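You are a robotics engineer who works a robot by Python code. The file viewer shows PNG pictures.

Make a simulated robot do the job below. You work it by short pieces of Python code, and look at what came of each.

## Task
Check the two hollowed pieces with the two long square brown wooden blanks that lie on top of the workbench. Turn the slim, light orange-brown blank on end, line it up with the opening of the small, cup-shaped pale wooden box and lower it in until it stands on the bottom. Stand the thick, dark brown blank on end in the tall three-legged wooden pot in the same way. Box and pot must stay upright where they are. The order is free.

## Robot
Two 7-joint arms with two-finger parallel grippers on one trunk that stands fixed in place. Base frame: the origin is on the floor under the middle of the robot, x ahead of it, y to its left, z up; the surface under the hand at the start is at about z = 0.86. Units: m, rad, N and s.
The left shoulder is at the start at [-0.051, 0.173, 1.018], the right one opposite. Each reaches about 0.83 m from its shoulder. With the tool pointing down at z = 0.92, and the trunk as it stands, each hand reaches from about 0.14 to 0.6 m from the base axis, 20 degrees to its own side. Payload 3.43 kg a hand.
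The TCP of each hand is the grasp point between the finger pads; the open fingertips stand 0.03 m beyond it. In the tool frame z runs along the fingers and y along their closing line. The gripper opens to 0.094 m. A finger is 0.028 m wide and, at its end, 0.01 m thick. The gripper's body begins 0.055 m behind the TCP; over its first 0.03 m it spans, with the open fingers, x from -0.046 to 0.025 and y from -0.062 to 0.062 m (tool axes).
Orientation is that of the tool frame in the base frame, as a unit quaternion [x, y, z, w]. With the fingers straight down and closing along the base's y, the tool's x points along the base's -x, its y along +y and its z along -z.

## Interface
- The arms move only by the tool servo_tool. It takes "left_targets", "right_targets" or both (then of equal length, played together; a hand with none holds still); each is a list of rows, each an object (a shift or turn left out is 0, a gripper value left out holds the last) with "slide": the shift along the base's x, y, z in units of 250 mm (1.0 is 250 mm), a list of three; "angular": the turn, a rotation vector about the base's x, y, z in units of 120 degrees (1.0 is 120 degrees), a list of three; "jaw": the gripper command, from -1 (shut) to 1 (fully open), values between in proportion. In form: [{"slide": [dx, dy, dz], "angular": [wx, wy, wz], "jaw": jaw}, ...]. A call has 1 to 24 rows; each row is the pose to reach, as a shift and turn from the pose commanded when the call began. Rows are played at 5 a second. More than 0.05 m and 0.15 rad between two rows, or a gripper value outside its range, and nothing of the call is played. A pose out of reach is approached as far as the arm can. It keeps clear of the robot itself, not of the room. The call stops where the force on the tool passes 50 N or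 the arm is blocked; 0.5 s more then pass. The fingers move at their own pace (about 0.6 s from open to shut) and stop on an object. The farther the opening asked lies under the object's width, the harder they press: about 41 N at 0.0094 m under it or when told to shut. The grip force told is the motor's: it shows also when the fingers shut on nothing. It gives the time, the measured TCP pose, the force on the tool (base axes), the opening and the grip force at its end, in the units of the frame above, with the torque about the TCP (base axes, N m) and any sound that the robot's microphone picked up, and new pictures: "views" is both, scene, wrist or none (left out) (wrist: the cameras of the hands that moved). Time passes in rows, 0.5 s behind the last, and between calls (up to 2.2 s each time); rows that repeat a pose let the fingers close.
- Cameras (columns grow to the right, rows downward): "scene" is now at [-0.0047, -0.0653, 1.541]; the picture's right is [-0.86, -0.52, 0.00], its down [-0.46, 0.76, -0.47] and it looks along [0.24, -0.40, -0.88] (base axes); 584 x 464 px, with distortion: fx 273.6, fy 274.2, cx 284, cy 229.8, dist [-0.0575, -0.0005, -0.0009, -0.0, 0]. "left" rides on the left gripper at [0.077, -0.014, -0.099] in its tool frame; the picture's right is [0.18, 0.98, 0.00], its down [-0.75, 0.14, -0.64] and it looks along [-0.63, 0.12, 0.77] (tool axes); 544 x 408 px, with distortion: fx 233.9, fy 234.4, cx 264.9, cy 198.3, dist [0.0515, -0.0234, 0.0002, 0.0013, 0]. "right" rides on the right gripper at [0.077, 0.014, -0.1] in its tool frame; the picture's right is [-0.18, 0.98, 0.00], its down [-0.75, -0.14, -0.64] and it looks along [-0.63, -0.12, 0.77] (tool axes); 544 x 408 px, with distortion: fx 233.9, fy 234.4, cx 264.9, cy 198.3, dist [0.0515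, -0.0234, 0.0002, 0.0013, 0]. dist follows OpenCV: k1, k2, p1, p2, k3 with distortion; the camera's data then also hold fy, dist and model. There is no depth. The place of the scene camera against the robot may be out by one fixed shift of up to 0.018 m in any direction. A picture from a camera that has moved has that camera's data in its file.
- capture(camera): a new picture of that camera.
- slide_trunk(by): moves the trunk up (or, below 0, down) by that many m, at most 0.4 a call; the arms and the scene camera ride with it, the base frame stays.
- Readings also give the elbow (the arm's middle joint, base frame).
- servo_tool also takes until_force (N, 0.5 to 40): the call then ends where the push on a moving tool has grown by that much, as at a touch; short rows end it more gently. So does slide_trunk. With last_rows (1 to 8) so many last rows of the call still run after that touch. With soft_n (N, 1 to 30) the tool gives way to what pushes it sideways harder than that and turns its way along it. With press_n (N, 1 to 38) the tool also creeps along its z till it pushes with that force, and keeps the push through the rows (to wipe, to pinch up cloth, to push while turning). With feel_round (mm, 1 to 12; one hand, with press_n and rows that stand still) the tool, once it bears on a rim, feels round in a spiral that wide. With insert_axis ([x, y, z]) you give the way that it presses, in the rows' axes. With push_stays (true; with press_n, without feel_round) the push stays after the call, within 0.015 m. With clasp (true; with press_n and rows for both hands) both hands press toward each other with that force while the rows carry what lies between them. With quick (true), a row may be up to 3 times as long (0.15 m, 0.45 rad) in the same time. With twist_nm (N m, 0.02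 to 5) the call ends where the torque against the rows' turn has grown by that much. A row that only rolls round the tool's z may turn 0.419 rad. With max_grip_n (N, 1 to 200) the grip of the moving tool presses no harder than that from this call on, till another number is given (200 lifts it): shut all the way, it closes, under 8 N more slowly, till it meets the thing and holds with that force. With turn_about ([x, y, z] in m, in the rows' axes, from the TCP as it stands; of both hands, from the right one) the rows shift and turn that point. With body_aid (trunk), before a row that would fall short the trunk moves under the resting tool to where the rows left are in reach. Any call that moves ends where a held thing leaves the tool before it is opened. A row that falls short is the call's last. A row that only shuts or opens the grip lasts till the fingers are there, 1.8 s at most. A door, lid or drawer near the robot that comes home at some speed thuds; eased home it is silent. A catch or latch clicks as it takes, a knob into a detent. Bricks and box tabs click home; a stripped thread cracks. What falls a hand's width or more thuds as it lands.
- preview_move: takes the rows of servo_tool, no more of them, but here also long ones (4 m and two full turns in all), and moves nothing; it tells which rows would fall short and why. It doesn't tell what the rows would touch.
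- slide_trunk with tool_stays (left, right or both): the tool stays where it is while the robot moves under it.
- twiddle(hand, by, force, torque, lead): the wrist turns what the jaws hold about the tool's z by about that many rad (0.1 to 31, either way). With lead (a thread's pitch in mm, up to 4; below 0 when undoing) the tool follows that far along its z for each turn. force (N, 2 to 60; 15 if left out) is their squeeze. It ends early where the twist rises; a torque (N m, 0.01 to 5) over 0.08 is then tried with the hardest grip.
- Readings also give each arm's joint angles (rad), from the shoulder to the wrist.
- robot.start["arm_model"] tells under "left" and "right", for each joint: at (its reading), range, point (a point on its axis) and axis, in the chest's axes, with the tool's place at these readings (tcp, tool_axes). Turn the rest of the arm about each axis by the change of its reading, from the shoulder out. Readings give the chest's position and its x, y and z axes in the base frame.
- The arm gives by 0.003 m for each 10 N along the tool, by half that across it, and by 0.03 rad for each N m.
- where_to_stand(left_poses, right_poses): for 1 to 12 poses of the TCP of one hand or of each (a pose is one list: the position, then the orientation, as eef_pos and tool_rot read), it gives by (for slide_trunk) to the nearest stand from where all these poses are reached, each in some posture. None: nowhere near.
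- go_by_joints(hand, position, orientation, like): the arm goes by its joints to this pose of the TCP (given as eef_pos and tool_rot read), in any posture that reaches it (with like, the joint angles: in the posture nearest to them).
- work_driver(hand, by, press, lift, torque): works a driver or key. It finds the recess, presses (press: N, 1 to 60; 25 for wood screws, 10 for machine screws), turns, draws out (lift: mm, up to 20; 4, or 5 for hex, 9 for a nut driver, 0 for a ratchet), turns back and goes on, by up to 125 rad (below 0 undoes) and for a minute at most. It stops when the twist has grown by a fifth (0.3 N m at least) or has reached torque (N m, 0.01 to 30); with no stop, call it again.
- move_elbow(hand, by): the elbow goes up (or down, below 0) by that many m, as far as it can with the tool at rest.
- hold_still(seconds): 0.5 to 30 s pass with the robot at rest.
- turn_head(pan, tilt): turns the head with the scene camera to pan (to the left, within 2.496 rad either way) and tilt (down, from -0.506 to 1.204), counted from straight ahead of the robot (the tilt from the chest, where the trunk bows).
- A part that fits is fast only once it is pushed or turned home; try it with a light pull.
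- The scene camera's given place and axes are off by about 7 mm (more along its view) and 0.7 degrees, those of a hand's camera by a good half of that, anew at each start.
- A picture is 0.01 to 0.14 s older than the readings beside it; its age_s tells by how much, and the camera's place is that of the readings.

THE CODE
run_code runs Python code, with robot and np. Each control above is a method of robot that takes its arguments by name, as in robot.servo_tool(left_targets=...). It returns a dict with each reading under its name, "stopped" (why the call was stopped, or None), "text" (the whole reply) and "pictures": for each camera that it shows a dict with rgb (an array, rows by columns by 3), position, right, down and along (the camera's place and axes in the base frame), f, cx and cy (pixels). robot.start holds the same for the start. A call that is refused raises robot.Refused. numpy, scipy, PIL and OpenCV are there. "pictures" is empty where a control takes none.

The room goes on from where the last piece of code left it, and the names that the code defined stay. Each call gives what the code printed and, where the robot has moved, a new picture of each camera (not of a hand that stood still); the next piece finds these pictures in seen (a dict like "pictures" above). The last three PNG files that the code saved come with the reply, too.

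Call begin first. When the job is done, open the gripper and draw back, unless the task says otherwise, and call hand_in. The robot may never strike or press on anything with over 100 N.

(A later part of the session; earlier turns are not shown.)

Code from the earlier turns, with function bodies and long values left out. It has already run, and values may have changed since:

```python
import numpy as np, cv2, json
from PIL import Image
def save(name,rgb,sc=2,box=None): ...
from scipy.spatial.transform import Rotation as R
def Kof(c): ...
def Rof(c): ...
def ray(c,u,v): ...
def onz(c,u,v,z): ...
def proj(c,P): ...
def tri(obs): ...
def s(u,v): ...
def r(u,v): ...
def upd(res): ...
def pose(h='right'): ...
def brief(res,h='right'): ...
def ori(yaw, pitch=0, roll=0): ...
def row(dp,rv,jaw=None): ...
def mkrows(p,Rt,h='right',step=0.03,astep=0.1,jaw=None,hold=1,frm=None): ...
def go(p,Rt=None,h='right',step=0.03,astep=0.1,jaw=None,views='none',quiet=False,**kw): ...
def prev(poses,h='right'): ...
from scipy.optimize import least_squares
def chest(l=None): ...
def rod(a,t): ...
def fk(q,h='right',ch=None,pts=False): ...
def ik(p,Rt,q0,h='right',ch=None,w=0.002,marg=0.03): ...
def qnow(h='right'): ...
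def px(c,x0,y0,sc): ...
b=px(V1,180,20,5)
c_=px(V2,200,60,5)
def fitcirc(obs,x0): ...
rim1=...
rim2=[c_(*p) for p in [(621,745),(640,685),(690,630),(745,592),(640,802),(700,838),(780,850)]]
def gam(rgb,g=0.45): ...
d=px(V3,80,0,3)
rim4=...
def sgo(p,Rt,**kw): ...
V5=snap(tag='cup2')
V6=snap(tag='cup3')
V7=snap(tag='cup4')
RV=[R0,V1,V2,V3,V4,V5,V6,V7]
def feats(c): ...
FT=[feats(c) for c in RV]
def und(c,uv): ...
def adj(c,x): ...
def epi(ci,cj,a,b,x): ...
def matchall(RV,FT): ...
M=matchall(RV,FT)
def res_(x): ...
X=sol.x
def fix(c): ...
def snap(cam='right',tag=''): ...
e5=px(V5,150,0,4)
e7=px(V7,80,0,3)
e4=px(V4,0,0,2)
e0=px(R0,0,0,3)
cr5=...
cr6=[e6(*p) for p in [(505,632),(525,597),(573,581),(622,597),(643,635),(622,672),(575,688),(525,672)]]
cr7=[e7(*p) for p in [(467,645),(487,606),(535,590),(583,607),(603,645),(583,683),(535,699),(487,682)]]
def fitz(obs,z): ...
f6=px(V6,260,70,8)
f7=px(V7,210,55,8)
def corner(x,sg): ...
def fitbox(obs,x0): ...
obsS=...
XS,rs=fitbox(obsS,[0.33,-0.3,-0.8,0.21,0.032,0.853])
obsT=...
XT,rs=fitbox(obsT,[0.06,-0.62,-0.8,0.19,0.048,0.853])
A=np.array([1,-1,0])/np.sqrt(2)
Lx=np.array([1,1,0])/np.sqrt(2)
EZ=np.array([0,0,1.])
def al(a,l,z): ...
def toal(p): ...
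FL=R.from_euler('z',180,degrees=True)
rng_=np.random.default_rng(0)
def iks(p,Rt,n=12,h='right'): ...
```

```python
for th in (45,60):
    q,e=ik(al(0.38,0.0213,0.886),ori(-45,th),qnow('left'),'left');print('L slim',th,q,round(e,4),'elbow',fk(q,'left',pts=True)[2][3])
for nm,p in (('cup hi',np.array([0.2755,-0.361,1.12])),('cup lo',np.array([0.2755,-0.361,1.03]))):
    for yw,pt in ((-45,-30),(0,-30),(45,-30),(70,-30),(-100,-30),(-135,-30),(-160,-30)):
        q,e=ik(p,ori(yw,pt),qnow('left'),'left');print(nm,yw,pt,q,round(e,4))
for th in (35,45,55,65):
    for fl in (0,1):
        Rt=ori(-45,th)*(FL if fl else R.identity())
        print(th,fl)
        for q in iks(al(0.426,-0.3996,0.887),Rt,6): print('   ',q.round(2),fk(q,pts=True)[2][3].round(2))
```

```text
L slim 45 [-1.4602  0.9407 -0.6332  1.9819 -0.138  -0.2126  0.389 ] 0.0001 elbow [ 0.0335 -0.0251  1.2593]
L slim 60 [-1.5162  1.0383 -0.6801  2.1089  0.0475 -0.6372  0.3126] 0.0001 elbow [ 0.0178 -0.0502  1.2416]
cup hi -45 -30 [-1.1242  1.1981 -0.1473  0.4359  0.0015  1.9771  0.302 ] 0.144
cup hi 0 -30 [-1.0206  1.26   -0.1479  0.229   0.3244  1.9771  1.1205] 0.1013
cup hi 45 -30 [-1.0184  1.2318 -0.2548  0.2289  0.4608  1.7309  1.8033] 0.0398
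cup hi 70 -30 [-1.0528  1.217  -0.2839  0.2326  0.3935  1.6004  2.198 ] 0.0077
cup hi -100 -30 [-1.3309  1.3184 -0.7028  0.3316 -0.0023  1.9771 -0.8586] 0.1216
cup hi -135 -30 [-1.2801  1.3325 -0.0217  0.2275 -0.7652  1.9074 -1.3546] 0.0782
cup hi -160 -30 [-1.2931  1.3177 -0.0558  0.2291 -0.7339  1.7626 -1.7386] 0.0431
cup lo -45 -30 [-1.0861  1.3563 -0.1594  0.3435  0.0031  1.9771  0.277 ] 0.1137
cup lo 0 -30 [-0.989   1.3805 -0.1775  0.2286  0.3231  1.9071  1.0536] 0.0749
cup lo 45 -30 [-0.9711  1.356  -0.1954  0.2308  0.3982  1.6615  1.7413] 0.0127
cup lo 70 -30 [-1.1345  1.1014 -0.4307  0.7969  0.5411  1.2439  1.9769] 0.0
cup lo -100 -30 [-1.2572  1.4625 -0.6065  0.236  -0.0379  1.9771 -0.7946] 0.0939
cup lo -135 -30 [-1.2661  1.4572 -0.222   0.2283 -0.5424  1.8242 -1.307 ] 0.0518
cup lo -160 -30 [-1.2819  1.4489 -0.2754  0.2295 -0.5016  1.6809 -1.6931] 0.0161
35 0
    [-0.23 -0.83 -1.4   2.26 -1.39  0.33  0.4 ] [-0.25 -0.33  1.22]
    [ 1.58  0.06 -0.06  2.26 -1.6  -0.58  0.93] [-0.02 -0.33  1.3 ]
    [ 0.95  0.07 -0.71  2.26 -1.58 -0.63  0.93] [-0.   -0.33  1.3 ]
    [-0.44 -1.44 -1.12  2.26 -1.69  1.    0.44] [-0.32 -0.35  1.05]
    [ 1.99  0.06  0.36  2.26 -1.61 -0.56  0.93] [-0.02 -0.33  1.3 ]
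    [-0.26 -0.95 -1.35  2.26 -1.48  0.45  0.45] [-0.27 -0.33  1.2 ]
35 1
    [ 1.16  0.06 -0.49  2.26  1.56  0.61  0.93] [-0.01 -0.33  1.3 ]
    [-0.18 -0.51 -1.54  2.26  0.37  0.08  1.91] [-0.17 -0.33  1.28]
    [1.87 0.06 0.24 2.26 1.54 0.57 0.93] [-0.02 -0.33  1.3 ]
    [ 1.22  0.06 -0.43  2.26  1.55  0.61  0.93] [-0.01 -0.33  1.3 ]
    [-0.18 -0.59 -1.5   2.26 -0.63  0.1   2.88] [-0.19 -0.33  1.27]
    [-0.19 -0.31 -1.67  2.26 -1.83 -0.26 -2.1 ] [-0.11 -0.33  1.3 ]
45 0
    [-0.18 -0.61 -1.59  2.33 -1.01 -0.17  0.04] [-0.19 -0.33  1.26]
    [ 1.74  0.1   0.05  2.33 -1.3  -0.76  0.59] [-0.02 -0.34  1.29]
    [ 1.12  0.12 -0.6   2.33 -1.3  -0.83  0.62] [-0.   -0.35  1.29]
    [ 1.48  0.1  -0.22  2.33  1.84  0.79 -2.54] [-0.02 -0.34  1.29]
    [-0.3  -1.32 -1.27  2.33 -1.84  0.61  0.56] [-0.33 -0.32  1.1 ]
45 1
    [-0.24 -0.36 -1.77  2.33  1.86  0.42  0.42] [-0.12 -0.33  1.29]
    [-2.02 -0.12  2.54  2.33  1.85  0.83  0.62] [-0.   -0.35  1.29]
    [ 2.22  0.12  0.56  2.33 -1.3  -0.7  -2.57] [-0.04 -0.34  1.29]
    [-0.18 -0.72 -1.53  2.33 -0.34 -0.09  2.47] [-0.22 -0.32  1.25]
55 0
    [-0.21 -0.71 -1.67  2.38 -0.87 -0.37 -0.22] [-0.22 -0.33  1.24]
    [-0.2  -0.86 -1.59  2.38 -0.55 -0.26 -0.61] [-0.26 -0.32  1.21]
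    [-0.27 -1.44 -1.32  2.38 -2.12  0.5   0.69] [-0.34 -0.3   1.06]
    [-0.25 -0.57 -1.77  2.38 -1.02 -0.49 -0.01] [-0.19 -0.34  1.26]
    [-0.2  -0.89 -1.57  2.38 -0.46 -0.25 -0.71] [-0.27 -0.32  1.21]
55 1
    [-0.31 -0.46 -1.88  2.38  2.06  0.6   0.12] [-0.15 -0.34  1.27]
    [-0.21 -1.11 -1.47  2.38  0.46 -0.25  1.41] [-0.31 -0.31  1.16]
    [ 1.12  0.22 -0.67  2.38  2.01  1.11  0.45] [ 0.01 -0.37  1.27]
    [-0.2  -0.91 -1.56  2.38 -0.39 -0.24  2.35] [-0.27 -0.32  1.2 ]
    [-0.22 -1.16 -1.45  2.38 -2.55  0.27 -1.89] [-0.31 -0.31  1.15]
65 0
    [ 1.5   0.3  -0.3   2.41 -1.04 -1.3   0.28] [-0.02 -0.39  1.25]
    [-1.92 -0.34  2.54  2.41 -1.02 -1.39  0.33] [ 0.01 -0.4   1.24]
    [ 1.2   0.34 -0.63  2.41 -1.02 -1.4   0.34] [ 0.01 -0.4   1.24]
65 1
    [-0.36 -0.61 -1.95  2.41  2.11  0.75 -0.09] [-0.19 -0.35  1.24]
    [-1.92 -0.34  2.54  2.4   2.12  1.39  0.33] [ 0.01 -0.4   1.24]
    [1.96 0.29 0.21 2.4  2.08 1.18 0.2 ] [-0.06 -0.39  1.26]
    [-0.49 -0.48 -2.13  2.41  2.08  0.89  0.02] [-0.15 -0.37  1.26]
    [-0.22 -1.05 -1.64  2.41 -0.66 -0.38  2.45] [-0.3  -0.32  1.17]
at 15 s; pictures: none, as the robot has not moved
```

```python
def prev(poses,h='right'):
    p0,Rc=pose(h)
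    rows=[row(np.array(p)-p0,(Rt*Rc.inv()).as_rotvec()) for p,Rt in poses]
    res=robot.preview_move(**{h+'_targets':rows}); print(res['text']); return res
def track(poses,h='right',n=8,q=None):
    p0,Rc=pose(h);q=qnow(h) if q is None else q
    for p,Rt in poses:
        rv=(Rt*Rc.inv()).as_rotvec();em=0
        for i in range(1,n+1):
            q,e=ik(p0+(np.array(p)-p0)*i/n,R.from_rotvec(rv*i/n)*Rc,q,h);em=max(em,e)
        print(np.array(p),q.round(2),'err',round(em,4),'elbow',fk(q,h,pts=True)[2][3].round(2),'wrist',fk(q,h,pts=True)[2][5].round(2));p0,Rc=np.array(p),Rt
RG=ori(-45,50)*FL
PG=al(0.426,-0.3996,0.888)
path=[([0.27,-0.30,1.16],ori(-80,0)),([0.08,-0.47,1.17],ori(-150,0)),(al(0.36,-0.42,1.10),ori(-225,0)),(al(0.37,-0.41,1.02),ori(-45,25)*FL),(al(0.37,-0.40,0.97),RG),(PG,RG)]
track(path);prev(path)
```

```text
[ 0.27 -0.3   1.16] [ 0.34 -0.17  0.32  1.57 -0.29  1.58  1.32] err 0.0 elbow [-0.03 -0.27  1.33] wrist [ 0.27 -0.3   1.36]
[ 0.08 -0.47  1.17] [ 0.71 -0.41 -0.18  1.6  -0.19  1.59  1.66] err 0.0 elbow [-0.09 -0.22  1.34] wrist [ 0.08 -0.47  1.37]
[-0.0424 -0.5515  1.1   ] [ 1.05 -0.24 -0.48  1.64  0.01  1.36  2.37] err 0.0 elbow [-0.05 -0.25  1.33] wrist [-0.04 -0.55  1.3 ]
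[-0.0283 -0.5515  1.02  ] [ 0.9  -0.39 -0.68  2.1   0.34  0.74  2.06] err 0.0 elbow [-0.09 -0.22  1.34] wrist [-0.09 -0.49  1.21]
[-0.0212 -0.5445  0.97  ] [ 0.31 -0.83 -1.17  2.42  0.52  0.15  1.6 ] err 0.0 elbow [-0.25 -0.22  1.27] wrist [-0.13 -0.43  1.1 ]
[ 0.0187 -0.5838  0.888 ] [-0.2  -0.94 -1.48  2.36  0.45 -0.18  1.54] err 0.0 elbow [-0.28 -0.32  1.2 ] wrist [-0.09 -0.47  1.02]
every row is in reach
at 15 s; pictures: scene
```

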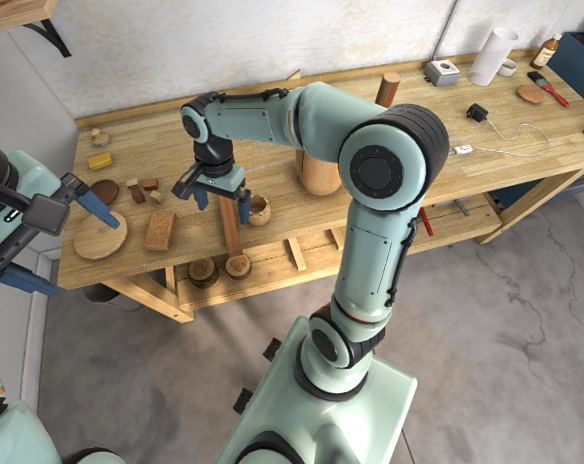

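```python
def go(p,Rt=None,h='right',step=0.03,astep=0.1,jaw=None,quiet=False,**kw):
    p=np.array(p,float)
    while True:
        p0,Rc=pose(h)
        if Rt is None: Rt=Rc
        rows=mkrows(p,Rt,h,step,astep,jaw)
        more=len(rows)>22
        rows=rows[:22]
        if not more and 'until_force' not in kw: rows+= [rows[-1]]*2
        a_={h+'_targets':rows}; a_.update(kw)
        res=upd(robot.servo_tool(**a_))
        if res['stopped'] or not more: break
        if np.linalg.norm(pose(h)[0]-p0)<0.01 and (pose(h)[1]*Rc.inv()).magnitude()<0.05: break
    if not quiet: brief(res,h)
    e=np.linalg.norm(pose(h)[0]-p); ea=(pose(h)[1]*Rt.inv()).magnitude()
    if e>0.003 or ea>0.02: print('   !! off by',round(e,4),round(ea,3))
    extra=[l for l in res['text'].split('\n') if not any(l.startswith(k) for k in ('time','left_','right_','trunk','chest','head'))]
    if extra: print('   >>',extra)
    return res
for p,Rt in path[:4]:
    r_=go(p,Rt)
    if r_['stopped']: break
```

```text
t 16.6 stop: None | pos [ 0.2698 -0.3011  1.1612] rot [0.641 0.768 0.002 0.002] F [-0.7, 0.1, 0.0] T [-0.03, -0.01, -0.03] w 0.094 gf 0.2 
   q [0.333, -0.171, 0.309, 1.569, -0.291, 1.585, 1.318] elbow [-0.028, -0.268, 1.3256] {}
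   >> ["right joints allow a turn about the tool's z of: [1.745, -4.363]"]
t 19.7 stop: None | pos [ 0.0799 -0.4693  1.1691] rot [0.966 0.258 0.    0.   ] F [-0.5, -0.6, -0.2] T [0.02, 0.01, 0.0] w 0.094 gf 0.0 
   q [0.707, -0.415, -0.182, 1.611, -0.188, 1.581, 1.674] elbow [-0.088, -0.2243, 1.3362] {}
   >> ["right joints allow a turn about the tool's z of: [1.571, -5.411]"]
t 23.0 stop: None | pos [-0.0427 -0.5514  1.0997] rot [ 0.924 -0.383  0.    -0.004] F [0.0, -0.2, -0.3] T [-0.05, 0.0, 0.01] w 0.094 gf 0.1 
   q [1.056, -0.236, -0.476, 1.637, 0.016, 1.368, 2.363] elbow [-0.0468, -0.2546, 1.3318] {}
   >> ["right joints allow a turn about the tool's z of: [0.698, -6.283]"]
t 24.5 stop: None | pos [-0.0297 -0.5514  1.0202] rot [ 0.902 -0.374  0.198  0.085] F [-0.4, 0.1, -0.4] T [-0.01, -0.01, 0.02] w 0.094 gf 0.0 
   q [0.922, -0.387, -0.667, 2.103, 0.34, 0.733, 2.054] elbow [-0.086, -0.2205, 1.3336] {}
   >> ["right joints allow a turn about the tool's z of: [1.222, -6.283]"]
at 25 s; pictures: scene, right
```

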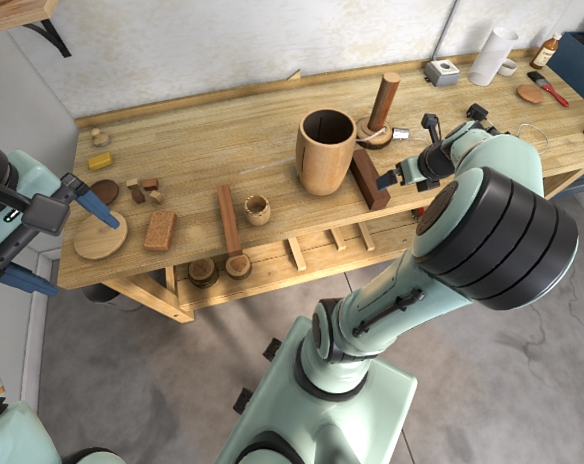

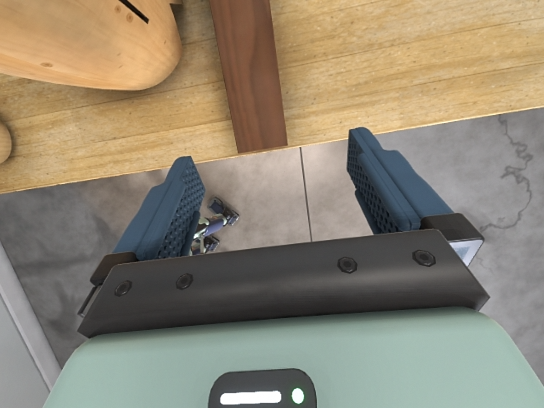

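```python
from PIL import ImageDraw
def boxpts(x): return np.array([corner(x,(i,j,k)) for i in (-1,1) for j in (-1,1) for k in (-1,1)])
ED=[(0,1),(2,3),(4,5),(6,7),(0,2),(1,3),(4,6),(5,7),(0,4),(1,5),(2,6),(3,7)]
def circ(cx,cy,z,r_): t=np.linspace(0,2*np.pi,73);return np.c_[cx+r_*np.cos(t),cy+r_*np.sin(t),np.full(73,z)]
def boxlines(P): return [np.linspace(P[i],P[j],25) for i,j in ED]
def overlay(name,c,lines,sc=2,box=None,g=None):
    rgb=np.asarray(c['rgb']); rgb=gam(rgb,g) if g else rgb
    box=box or (0,0,rgb.shape[1],rgb.shape[0])
    im=Image.fromarray(rgb.astype(np.uint8)).crop(box);im=im.resize((int(im.width*sc),int(im.height*sc)),Image.LANCZOS);dr=ImageDraw.Draw(im)
    for Ln in lines:
        q=(Ln-c['position'])@Rof(c).T;ok=(q[:,2]>0.01)&(np.linalg.norm(q[:,:2],axis=1)<1.55*q[:,2])
        if ok.sum()<2: continue
        uv=(proj(c,Ln[ok])+.5-box[:2])*sc-.5
        for u in uv: dr.ellipse([u[0]-1,u[1]-1,u[0]+1,u[1]+1],fill=(0,255,255))
    im.save(name)
Va=snap(tag='thick_a')
r_=go(al(0.38,-0.3996,0.96),RG,step=0.02,astep=0.06)
Vb=snap(tag='thick_b')
overlay('a.png',Va,boxlines(boxpts(XT)),3,(100,0,400,200));overlay('b.png',Vb,boxlines(boxpts(XT)),3,(100,0,420,260))
```

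```text
t 26.7 stop: None | pos [-0.0132 -0.5521  0.9602] rot [ 0.837 -0.347  0.392  0.16 ] F [-0.4, 0.0, -0.2] T [-0.01, 0.04, 0.03] w 0.094 gf 0.1 
   q [0.23, -0.822, -1.208, 2.417, 0.646, 0.099, 1.482] elbow [-0.2465, -0.2319, 1.2695] {}
   >> ["right joints allow a turn about the tool's z of: [2.269, -6.283]"]
at 27 s; pictures: scene, right, a.png, b.png
```

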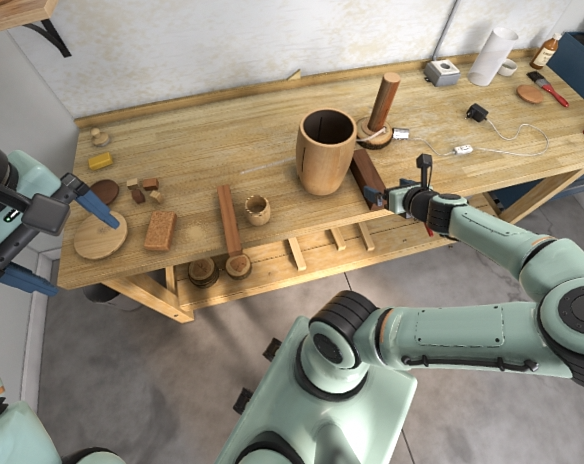

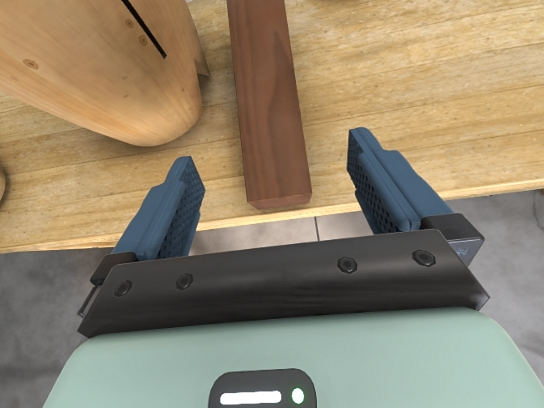

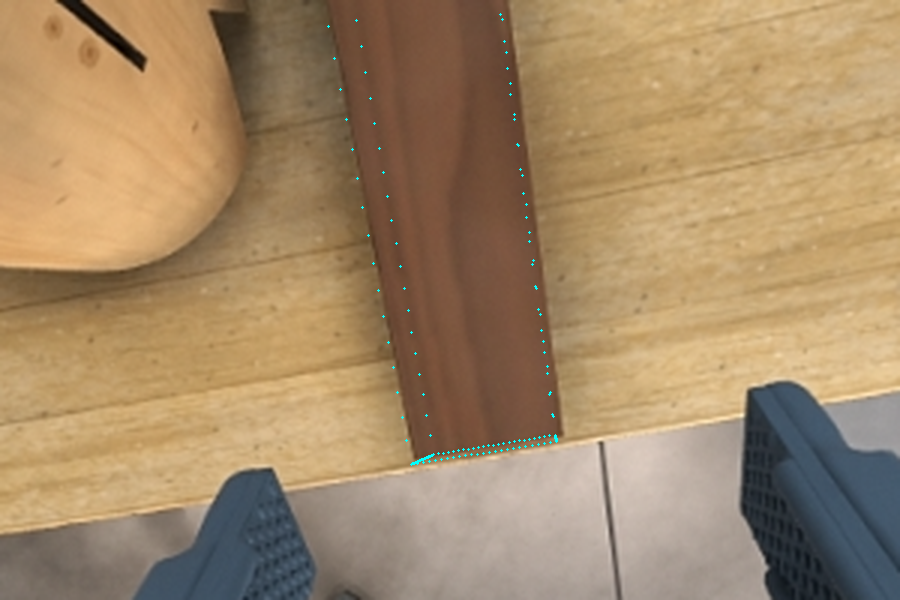

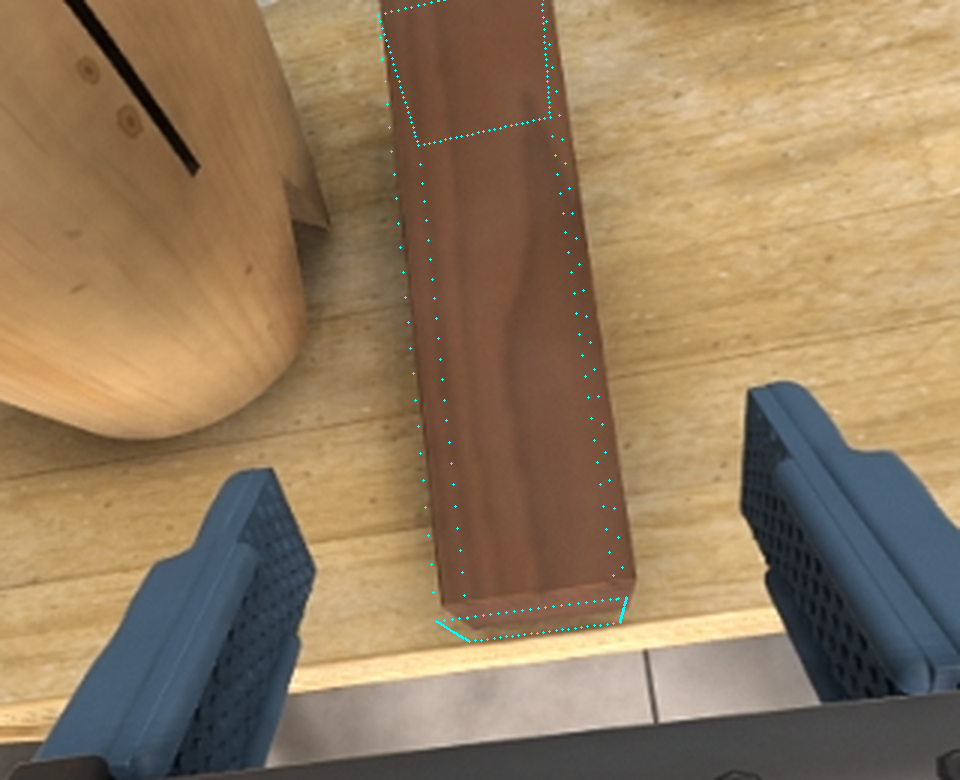

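```python
def unfix(c):
    if c.get('fixed'): c['position'],c['right'],c['down'],c['along']=c['raw'];c['fixed']=False
def recal(new):
    global X,M
    for c in new: RV.append(c);FT.append(feats(c))
    for c in RV: unfix(c)
    M=matchall(RV,FT)
    sol=least_squares(res_,X,loss='soft_l1',f_scale=0.4);X=sol.x
    print('X',X,np.median(np.abs(sol.fun)),'sd',np.sqrt(np.diag(np.linalg.inv(sol.jac.T@sol.jac)))*0.4)
    print([(i,j,len(a_),float(np.median(np.abs(epi(RV[i],RV[j],a_,b_,X))).round(2))) for i,j,a_,b_ in M if j>=len(RV)-len(new)])
    for c in RV: fix(c)
recal([Va,Vb])
g=px(Vb,100,0,3)
obsT2=obsT+[((-1,1,1),g(442,604)),((-1,-1,1),g(635,577))]
XT,rs=fitbox(obsT2,XT);print(XT,toal(np.r_[XT[:2],0]),rs)
XS,rs=fitbox(obsS,XS);print(XS,toal(np.r_[XS[:2],0]),rs)
print('cup',fitcirc(cr5+cr6+cr7,[0.28,-0.37,0.92,0.025]));print('rim',fitcirc(rim1+rim2+rim4,[0.17,-0.56,1.05,0.05]))
overlay('a.png',Va,boxlines(boxpts(XT)),3,(100,0,400,200));overlay('b.png',Vb,boxlines(boxpts(XT)),3,(100,0,420,260))
```

```text
X [-0.0019 -0.0001  0.0011 -0.0016  0.0054 -0.0082] 0.09366839504550994 sd [0.0002 0.0001 0.0003 0.0005 0.0005 0.0002]
[(0, 8, 43, 0.08), (0, 9, 17, 0.06), (1, 8, 118, 0.17), (1, 9, 100, 0.13), (2, 8, 65, 0.31), (2, 9, 120, 0.45), (3, 8, 150, 0.21), (3, 9, 190, 0.27), (4, 8, 179, 0.06), (4, 9, 76, 0.08), (5, 8, 226, 0.06), (5, 9, 108, 0.08), (6, 8, 44, 0.15), (6, 9, 20, 0.19), (7, 8, 26, 0.12), (7, 9, 9, 0.08), (8, 9, 344, 0.19)]
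[ 0.0565 -0.6237 -0.7848  0.1871  0.05    0.8533] [ 0.4809 -0.401   0.    ] [-0.  -0.3 -1.3  0.6  0.3  1.4  0.4 -0.2 -0.5  0.1 -0.1 -0.1 -0.8  0.2  0.4 -0.5  0.6 -0.2 -0.3  0.9  0.6 -0.1 -0.9  0.2 -0.7  0.8 -0.3  0.4 -0.9
  0.9  0.2]
[ 0.3336 -0.3036 -0.7828  0.2144  0.0342  0.8561] [0.4506 0.0212 0.    ] [ 0.9 -0.6  0.5 -0.8  0.6 -0.6 -0.   0.3 -1.8  0.3 -0.7 -0.6 -0.1  0.6 -0.3 -0.5  0.9 -0.2 -0.4  0.3 -0.4  0.2 -0.   0.4  0.   0.2 -0.2 -0.9 -0.2
 -0.4  1.6]
cup (array([ 0.2759, -0.3615,  0.9152,  0.0261]), np.float64(0.0033908327165480256))
rim (array([ 0.1892, -0.5724,  1.054 ,  0.0618]), np.float64(0.0022427487915098326))
at 27 s; pictures: a.png, b.png
```

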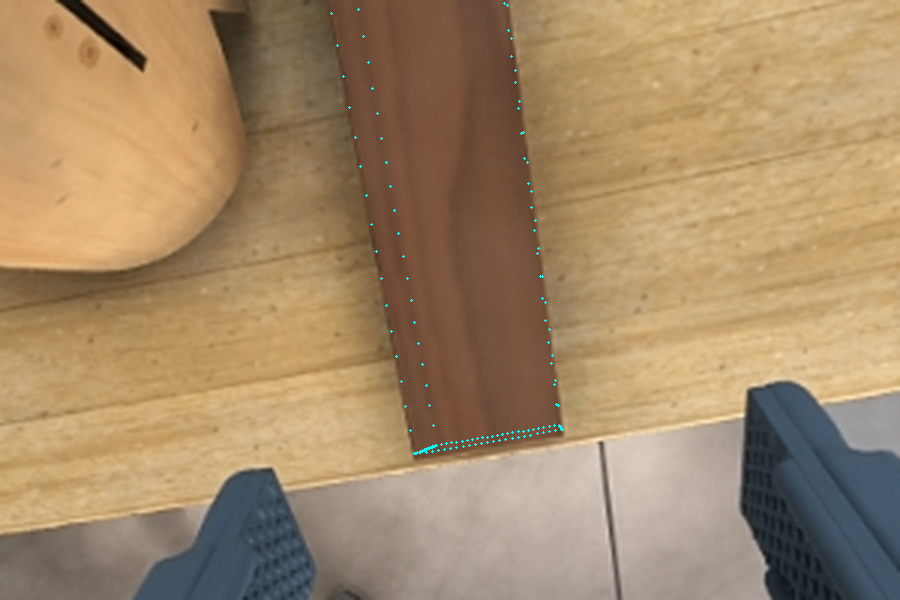

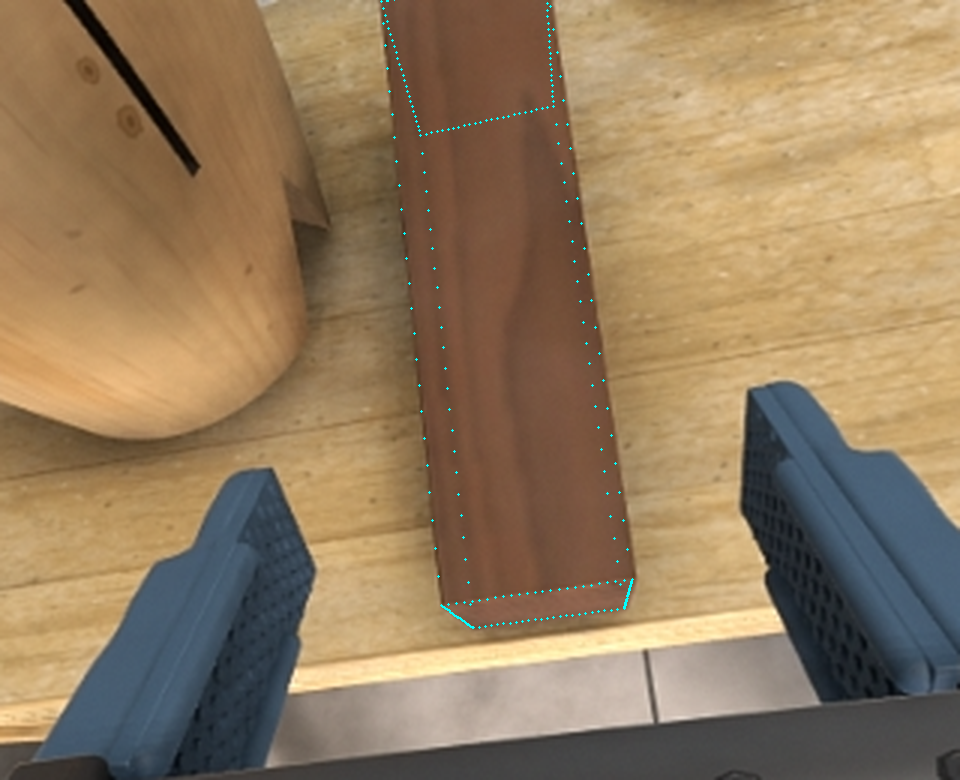

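```python
def jw(w): return 2*w/0.094-1
PG=al(0.429,-0.401,0.892)
r_=go(al(0.41,-0.401,0.935),RG,step=0.015,jaw=jw(0.08))
r_=go(PG,RG,step=0.008,until_force=5)
Vc=snap(tag='thick_c');overlay('a.png',Vc,boxlines(boxpts(XT)),2)
print(toal(pose()[0]))
```

```text
t 27.9 stop: None | pos [ 0.0072 -0.5728  0.934 ] rot [ 0.837 -0.349  0.389  0.165] F [0.6, -0.2, 0.1] T [0.0, -0.02, 0.0] w 0.08 gf 0.1 
   q [0.019, -0.848, -1.311, 2.384, 0.644, -0.045, 1.463] elbow [-0.2589, -0.2756, 1.2428] {}
   >> ["right joints allow a turn about the tool's z of: [2.443, -6.283]"]
t 30.2 stop: None | pos [ 0.0195 -0.5873  0.8927] rot [ 0.838 -0.345  0.39   0.162] F [-0.1, 1.0, -0.3] T [0.01, -0.01, 0.01] w 0.08 gf 0.0 
   q [-0.192, -0.953, -1.457, 2.354, 0.581, -0.18, 1.417] elbow [-0.2786, -0.3167, 1.1952] {}
   >> ["right joints allow a turn about the tool's z of: [2.443, -6.283]"]
[ 0.4291 -0.4015  0.8927]
at 30 s; pictures: scene, right, a.png
```

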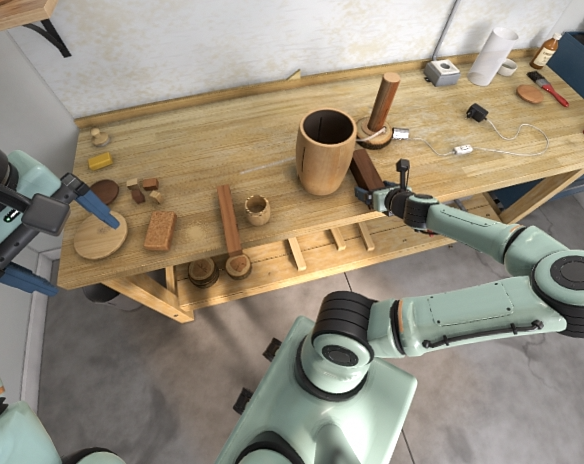

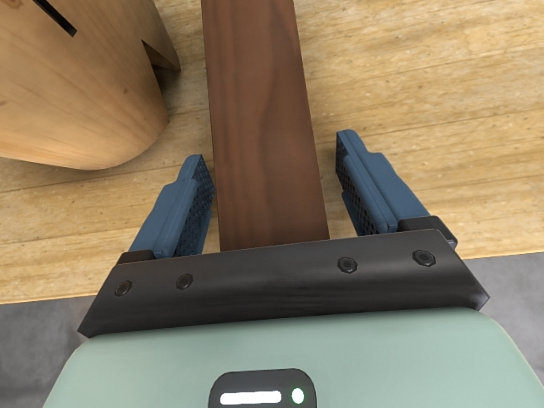

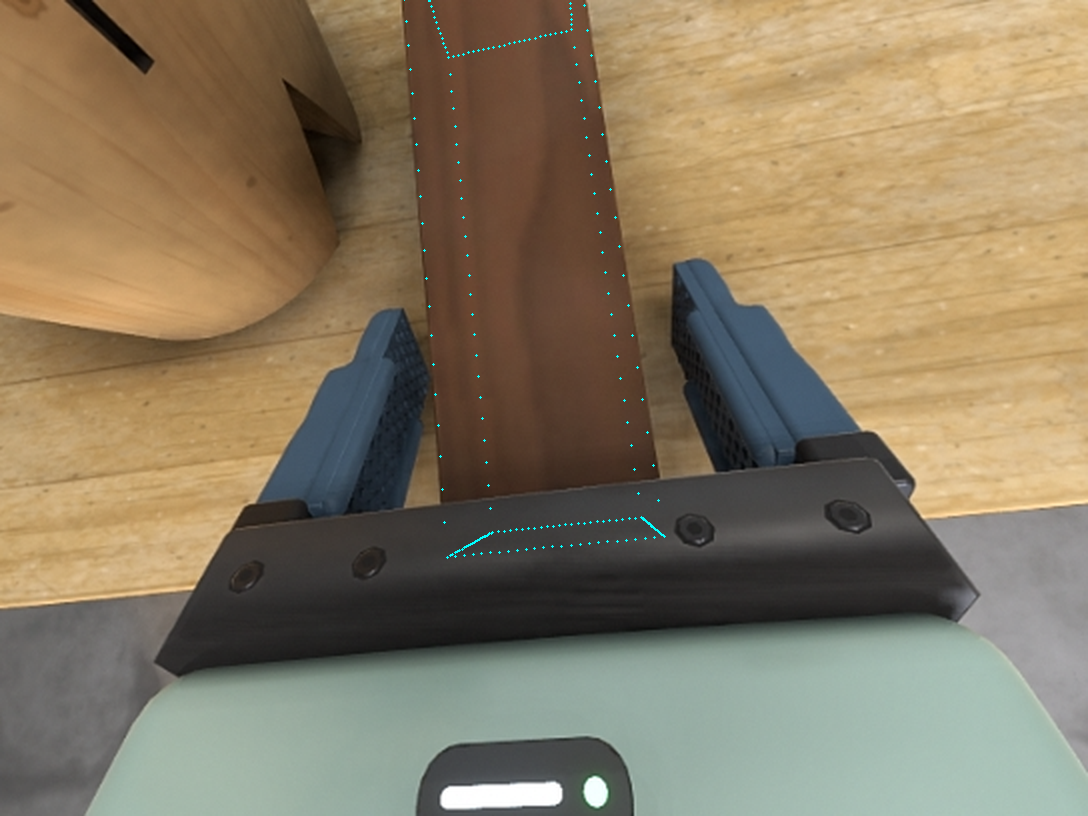

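```python
def grip(j,h='right',n=4,**kw):
    res=upd(robot.servo_tool(**{h+'_targets':[row([0,0,0],[0,0,0],j)]*n},**kw));brief(res,h);return res
grip(jw(0.056),n=2)
grip(-1,n=5)
G1=snap(tag='thick_grip');pg,Rg=pose()
BT=Rg.inv().apply(boxpts(XT)-pg); BT[:,1]-=BT[:,1].mean(); print(BT)
r_=go(pg+[0,0,0.02],Rg,step=0.005)
r_=upd(robot.hold_still(seconds=1));brief(r_)
G2=snap(tag='thick_lift')
def held(B,h='right'): p,Rr=pose(h);return Rr.apply(B)+p
overlay('a.png',G1,boxlines(Rg.apply(BT)+pg),2);overlay('b.png',G2,boxlines(held(BT)),2)
```

```text
t 30.9 stop: None | pos [ 0.0194 -0.5874  0.8926] rot [ 0.837 -0.346  0.393  0.158] F [0.4, -0.8, 0.9] T [-0.01, 0.0, 0.0] w 0.056 gf 0.0 
   q [-0.192, -0.955, -1.461, 2.351, 0.583, -0.173, 1.417] elbow [-0.2782, -0.3176, 1.1972] {}
t 32.3 stop: None | pos [ 0.0191 -0.5873  0.8927] rot [ 0.837 -0.346  0.393  0.158] F [-1.6, 1.7, 1.5] T [-0.43, -0.25, -0.12] w 0.0543 gf 41.4 
   q [-0.192, -0.955, -1.461, 2.351, 0.583, -0.171, 1.417] elbow [-0.2786, -0.3184, 1.1987] {}
[[-0.0567  0.0248 -0.0068]
 [-0.0183  0.0244 -0.0388]
 [-0.0568 -0.0252 -0.0063]
 [-0.0185 -0.0256 -0.0384]
 [ 0.0633  0.0256  0.1369]
 [ 0.1017  0.0252  0.1048]
 [ 0.0631 -0.0244  0.1373]
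 [ 0.1015 -0.0248  0.1052]]
t 33.8 stop: None | pos [ 0.0197 -0.5872  0.9139] rot [ 0.837 -0.347  0.391  0.161] F [-0.1, 0.1, -4.0] T [0.12, 0.12, 0.01] w 0.0543 gf 40.7 
   q [-0.129, -0.89, -1.401, 2.346, 0.625, -0.117, 1.44] elbow [-0.2676, -0.3098, 1.2195] {}
   >> ["right joints allow a turn about the tool's z of: [2.443, -6.283]"]
t 34.8 stop: None | pos [ 0.0198 -0.5872  0.9138] rot [ 0.837 -0.347  0.391  0.161] F [0.7, 0.4, -3.7] T [0.08, 0.12, 0.0] w 0.0543 gf 40.4 
   q [-0.131, -0.89, -1.401, 2.346, 0.625, -0.117, 1.438] elbow [-0.2676, -0.3098, 1.2195] {}
at 35 s; pictures: scene, right, a.png, b.png
```

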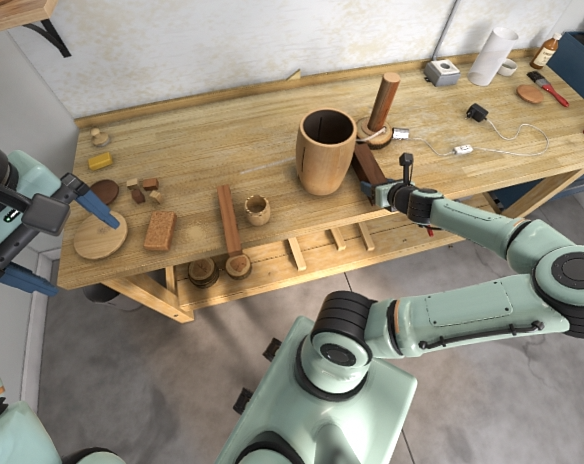

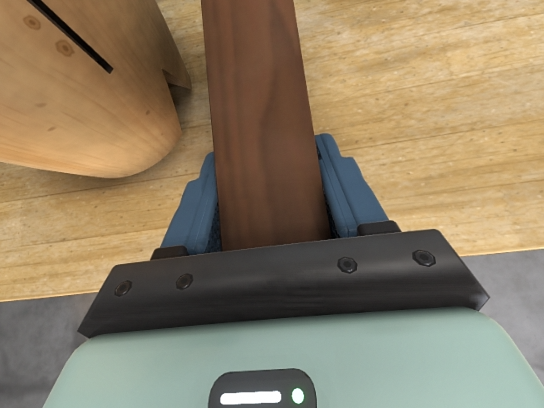

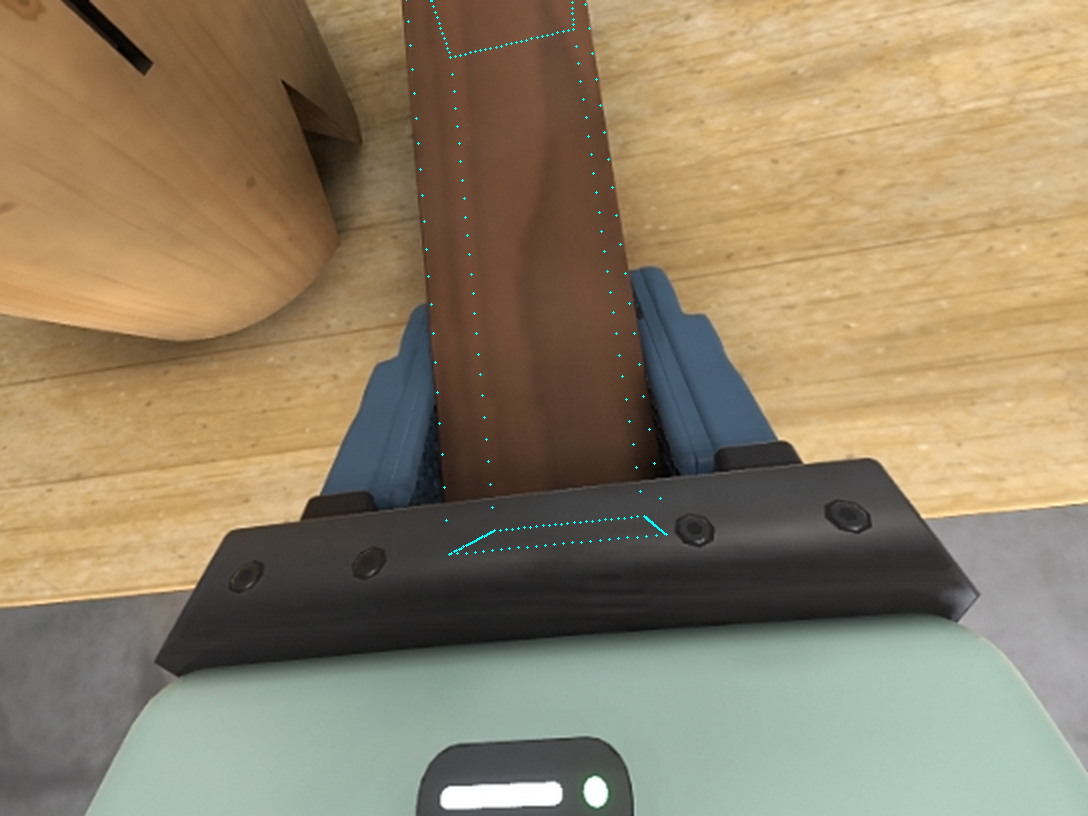

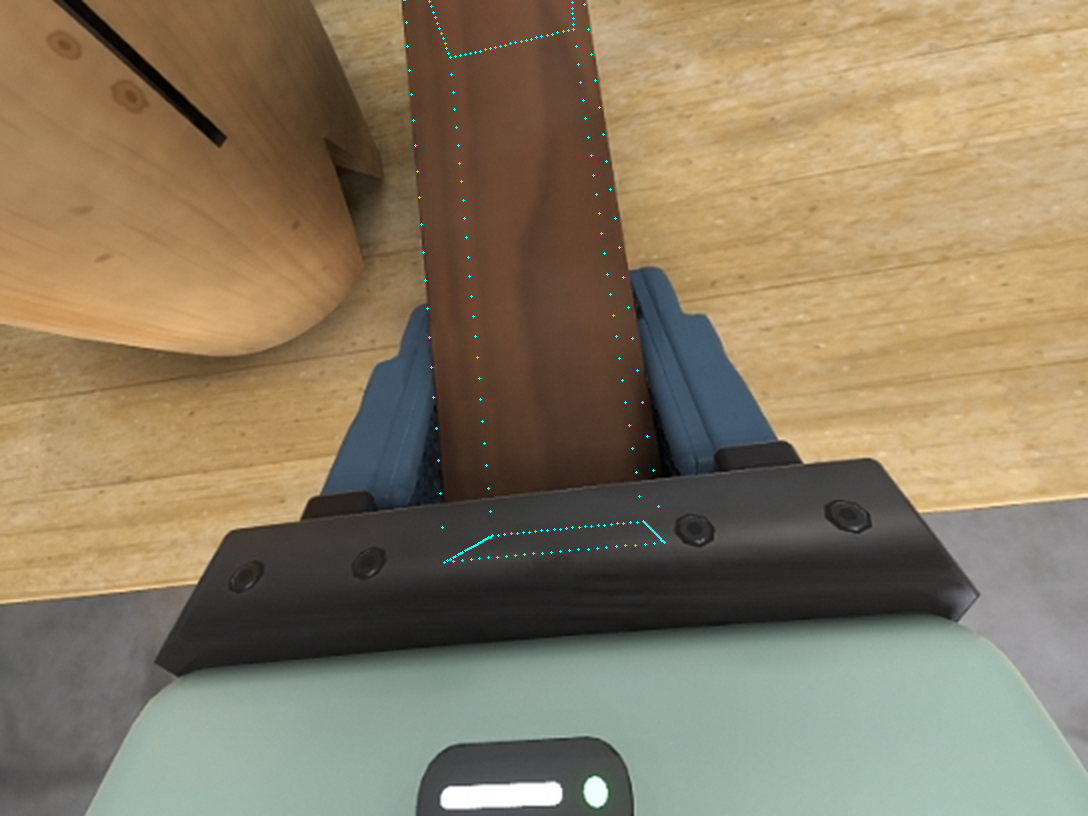

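```python
def padlines(c,w):
    out=[]
    for sy in (-1,1):
        P=np.array([[0.014,sy*w/2,-0.04],[0.014,sy*w/2,0.03],[-0.014,sy*w/2,0.03],[-0.014,sy*w/2,-0.04]])
        P=c['rot'].apply(P)+c['tcp']
        out+=[np.linspace(P[i],P[i+1],15) for i in range(3)]
    return out
overlay('a.png',G2,padlines(G2,0.0543),5,(150,110,400,270),g=0.6)
overlay('b.png',Vc,padlines(Vc,0.08),4,(120,110,440,270),g=0.6)
for c in (Va,Vb,Vc,G1,G2,V5,V6,V7): print(c['rot'].inv().apply(c['raw'][0]-c['tcp']),c['rot'].inv().apply(c['raw'][3]))
```

```text
[ 0.0771  0.014  -0.1002] [-0.6298 -0.1179  0.7676]
[ 0.0774  0.0139 -0.0994] [-0.6323 -0.1173  0.7658]
[ 0.0764  0.0132 -0.1002] [-0.6299 -0.1189  0.7674]
[ 0.0765  0.0124 -0.1005] [-0.6306 -0.1153  0.7675]
[ 0.0764  0.0137 -0.0985] [-0.6305 -0.1208  0.7668]
[ 0.0764  0.0153 -0.0995] [-0.6296 -0.1186  0.7678]
[ 0.0792  0.014  -0.0984] [-0.6315 -0.1161  0.7667]
[ 0.0777  0.013  -0.0993] [-0.631  -0.1184  0.7667]
at 35 s; pictures: a.png, b.png
```

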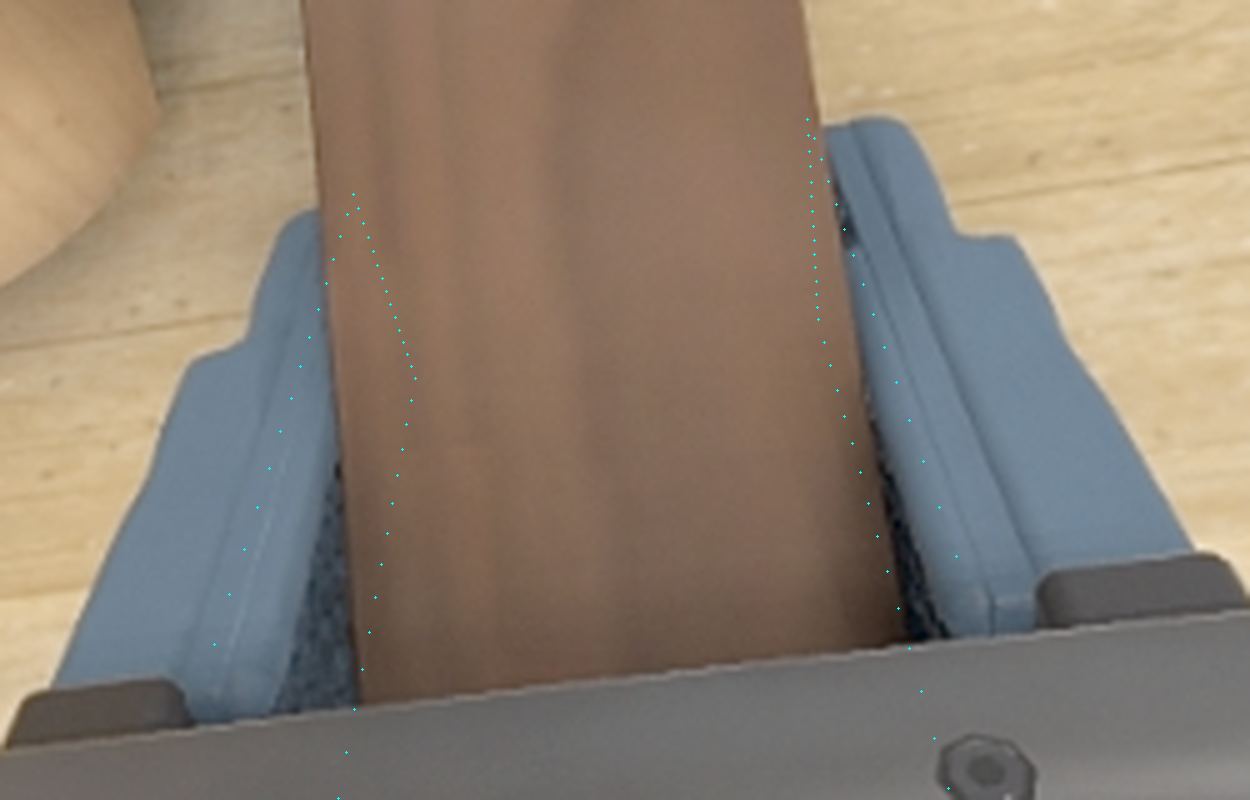

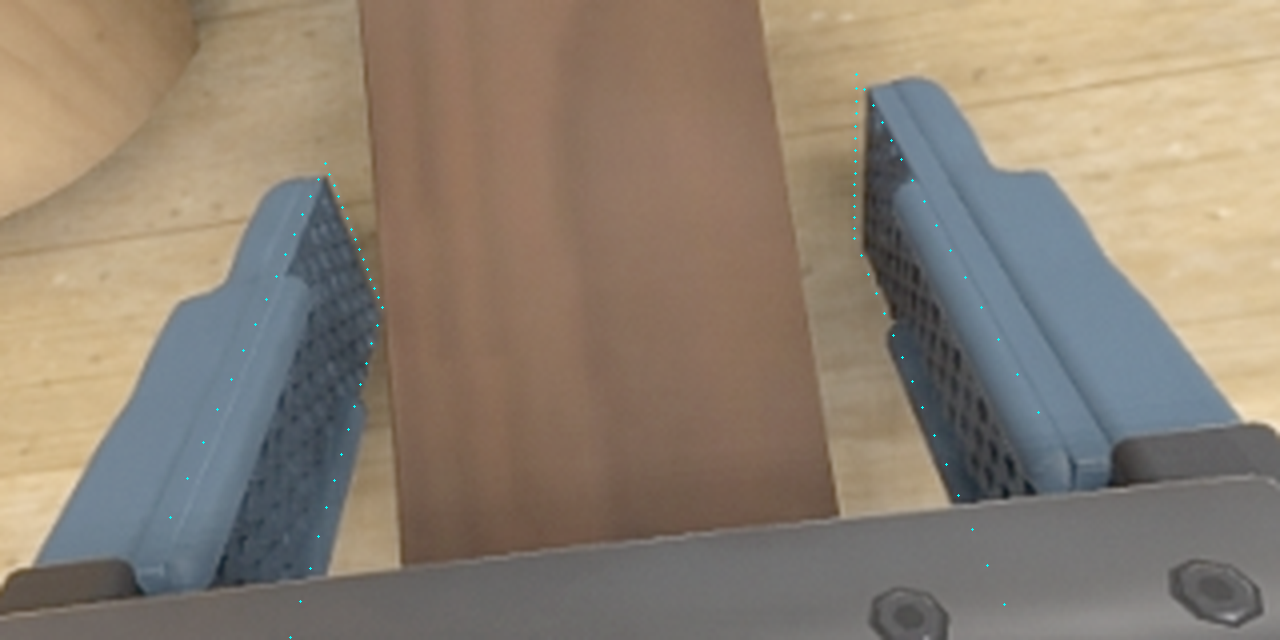

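```python
POT=np.array([0.1892,-0.5724]);
axT=(BT[4:].mean(0)-BT[:4].mean(0));axT/=np.linalg.norm(axT);tipT=BT[4:].mean(0);print(axT,tipT)
def upright(ax,R0_):
    v=R0_.apply(ax);k=np.cross(v,-EZ);return R.from_rotvec(k/np.linalg.norm(k)*np.arcsin(np.linalg.norm(k)))*R0_
RU=upright(axT,ori(-60,40))
def tcp_for(tip,Rr,t): return np.array(tip)-Rr.apply(t)
Rz=lambda d:R.from_euler('z',d,degrees=True)
path=[(al(0.41,-0.412,0.96),RG),(al(0.40,-0.42,1.08),RG),(al(0.41,-0.40,1.20),ori(-60,45)*FL*Rz(-20)),(al(0.43,-0.37,1.25),RU*Rz(110)),(al(0.44,-0.35,1.25),RU*Rz(50)),(al(0.45,-0.33,1.25),RU),(tcp_for(np.r_[POT,1.09],RU,tipT),RU),(tcp_for(np.r_[POT,0.95],RU,tipT),RU)]
track(path);prev(path)
p0,Rc=pose()
for p,Rt in path:
    P=Rt.apply(BT)+p;print(toal(P[4:].mean(0)),'lowest',P[:,2].min().round(3))
```

```text
[0.6411 0.0044 0.7674] [0.0824 0.0004 0.121 ]
[-0.0014 -0.5812  0.96  ] [ 0.12 -0.77 -1.26  2.32  0.67  0.1   1.49] err 0.0 elbow [-0.24 -0.26  1.27] wrist [-0.11 -0.47  1.09]
[-0.0141 -0.5798  1.08  ] [ 0.65 -0.62 -0.86  2.13  0.61  0.54  1.79] err 0.0 elbow [-0.16 -0.19  1.32] wrist [-0.13 -0.47  1.21]
[ 0.0071 -0.5728  1.2   ] [ 1.12 -0.59 -0.36  1.86  0.33  0.79  2.15] err 0.0 elbow [-0.09 -0.15  1.34] wrist [-0.07 -0.45  1.34]
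[ 0.0424 -0.5657  1.25  ] [ 0.95 -0.56 -0.28  1.62  0.04  1.01  1.63] err 0.0 elbow [-0.1  -0.17  1.34] wrist [-0.02 -0.45  1.41]
[ 0.0636 -0.5586  1.25  ] [ 0.68 -0.6  -0.29  1.63 -0.25  1.02  0.86] err 0.0 elbow [-0.14 -0.19  1.33] wrist [-0.   -0.44  1.41]
[ 0.0849 -0.5515  1.25  ] [ 0.45 -0.62 -0.28  1.63 -0.48  1.07  0.21] err 0.0 elbow [-0.16 -0.21  1.32] wrist [ 0.02 -0.44  1.41]
[ 0.1822 -0.5598  1.2357] [ 0.48 -0.4  -0.16  1.55 -0.51  1.01  0.38] err 0.0 elbow [-0.1  -0.24  1.33] wrist [ 0.12 -0.45  1.39]
[ 0.1822 -0.5598  1.0957] [ 0.57 -0.38 -0.22  1.99 -0.62  0.54  0.54] err 0.0 elbow [-0.09 -0.24  1.33] wrist [ 0.12 -0.45  1.25]
every row is in reach
[ 0.5557 -0.4124  0.9453] lowest 0.92
[ 0.5457 -0.4204  1.0653] lowest 1.04
[ 0.5529 -0.4095  1.1693] lowest 1.139
[ 0.5461 -0.3214  1.1751] lowest 1.143
[ 0.4922 -0.2989  1.1231] lowest 1.106
[ 0.4638 -0.3339  1.1043] lowest 1.104
[ 0.5385 -0.271   1.09  ] lowest 1.09
[ 0.5385 -0.271   0.95  ] lowest 0.95
at 35 s; pictures: scene
```

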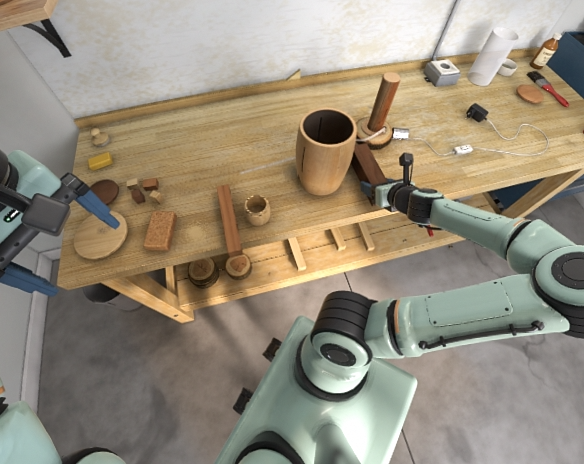

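```python
for p,Rt in path[:6]:
    r_=go(p,Rt,step=0.02,astep=0.08)
    if r_['stopped']: break
G3=snap(tag='thick_up');overlay('a.png',G3,boxlines(held(BT))+[circ(*POT,1.054,0.062)],2)
```

```text
t 36.2 stop: None | pos [-0.0018 -0.5814  0.9588] rot [ 0.837 -0.347  0.391  0.161] F [0.4, 0.7, -3.6] T [0.09, 0.13, 0.0] w 0.0543 gf 40.8 
   q [0.119, -0.771, -1.262, 2.327, 0.681, 0.096, 1.478] elbow [-0.2406, -0.2658, 1.2664] {}
   >> ["right joints allow a turn about the tool's z of: [2.094, -6.283]"]
t 38.0 stop: None | pos [-0.0137 -0.58    1.0801] rot [ 0.837 -0.346  0.391  0.161] F [-0.1, 0.3, -2.2] T [0.13, 0.1, -0.01] w 0.0543 gf 41.0 
   q [0.675, -0.604, -0.85, 2.14, 0.651, 0.555, 1.751] elbow [-0.1559, -0.1897, 1.3241] {}
   >> ["right joints allow a turn about the tool's z of: [1.571, -6.283]"]
t 39.9 stop: None | pos [ 0.0062 -0.5721  1.1999] rot [ 0.869 -0.314  0.294  0.245] F [-0.3, -0.7, -2.8] T [0.11, 0.07, 0.0] w 0.0543 gf 41.5 
   q [1.157, -0.586, -0.346, 1.868, 0.377, 0.798, 2.11] elbow [-0.0779, -0.1483, 1.3402] {}
   >> ["right joints allow a turn about the tool's z of: [1.222, -6.283]"]
t 42.6 stop: None | pos [ 0.0423 -0.5661  1.2502] rot [0.935 0.082 0.143 0.313] F [0.2, -0.3, -2.9] T [0.05, 0.16, -0.03] w 0.0543 gf 41.2 
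   q [1.005, -0.553, -0.262, 1.625, 0.079, 1.0, 1.602] elbow [-0.0942, -0.1674, 1.3401] {}
   >> ["right joints allow a turn about the tool's z of: [1.92, -5.411]"]
t 45.9 stop: None | pos [ 0.0652 -0.5578  1.2519] rot [ 0.769  0.54  -0.034  0.339] F [0.3, 0.2, -3.0] T [0.04, 0.05, -0.01] w 0.0543 gf 41.1 
   q [0.737, -0.588, -0.265, 1.632, -0.211, 1.011, 0.831] elbow [-0.1279, -0.1803, 1.3332] {}
   >> ["right joints allow a turn about the tool's z of: [2.967, -4.538]"]
t 48.6 stop: None | pos [ 0.084  -0.5522  1.2492] rot [ 0.469  0.814 -0.172  0.295] F [0.2, -0.9, -2.8] T [0.02, 0.02, 0.0] w 0.0543 gf 40.7 
   q [0.508, -0.611, -0.272, 1.646, -0.436, 1.045, 0.178] elbow [-0.1552, -0.206, 1.3229] {}
   >> ["right joints allow a turn about the tool's z of: [3.84, -3.665]"]
at 49 s; pictures: scene, right, a.png
```

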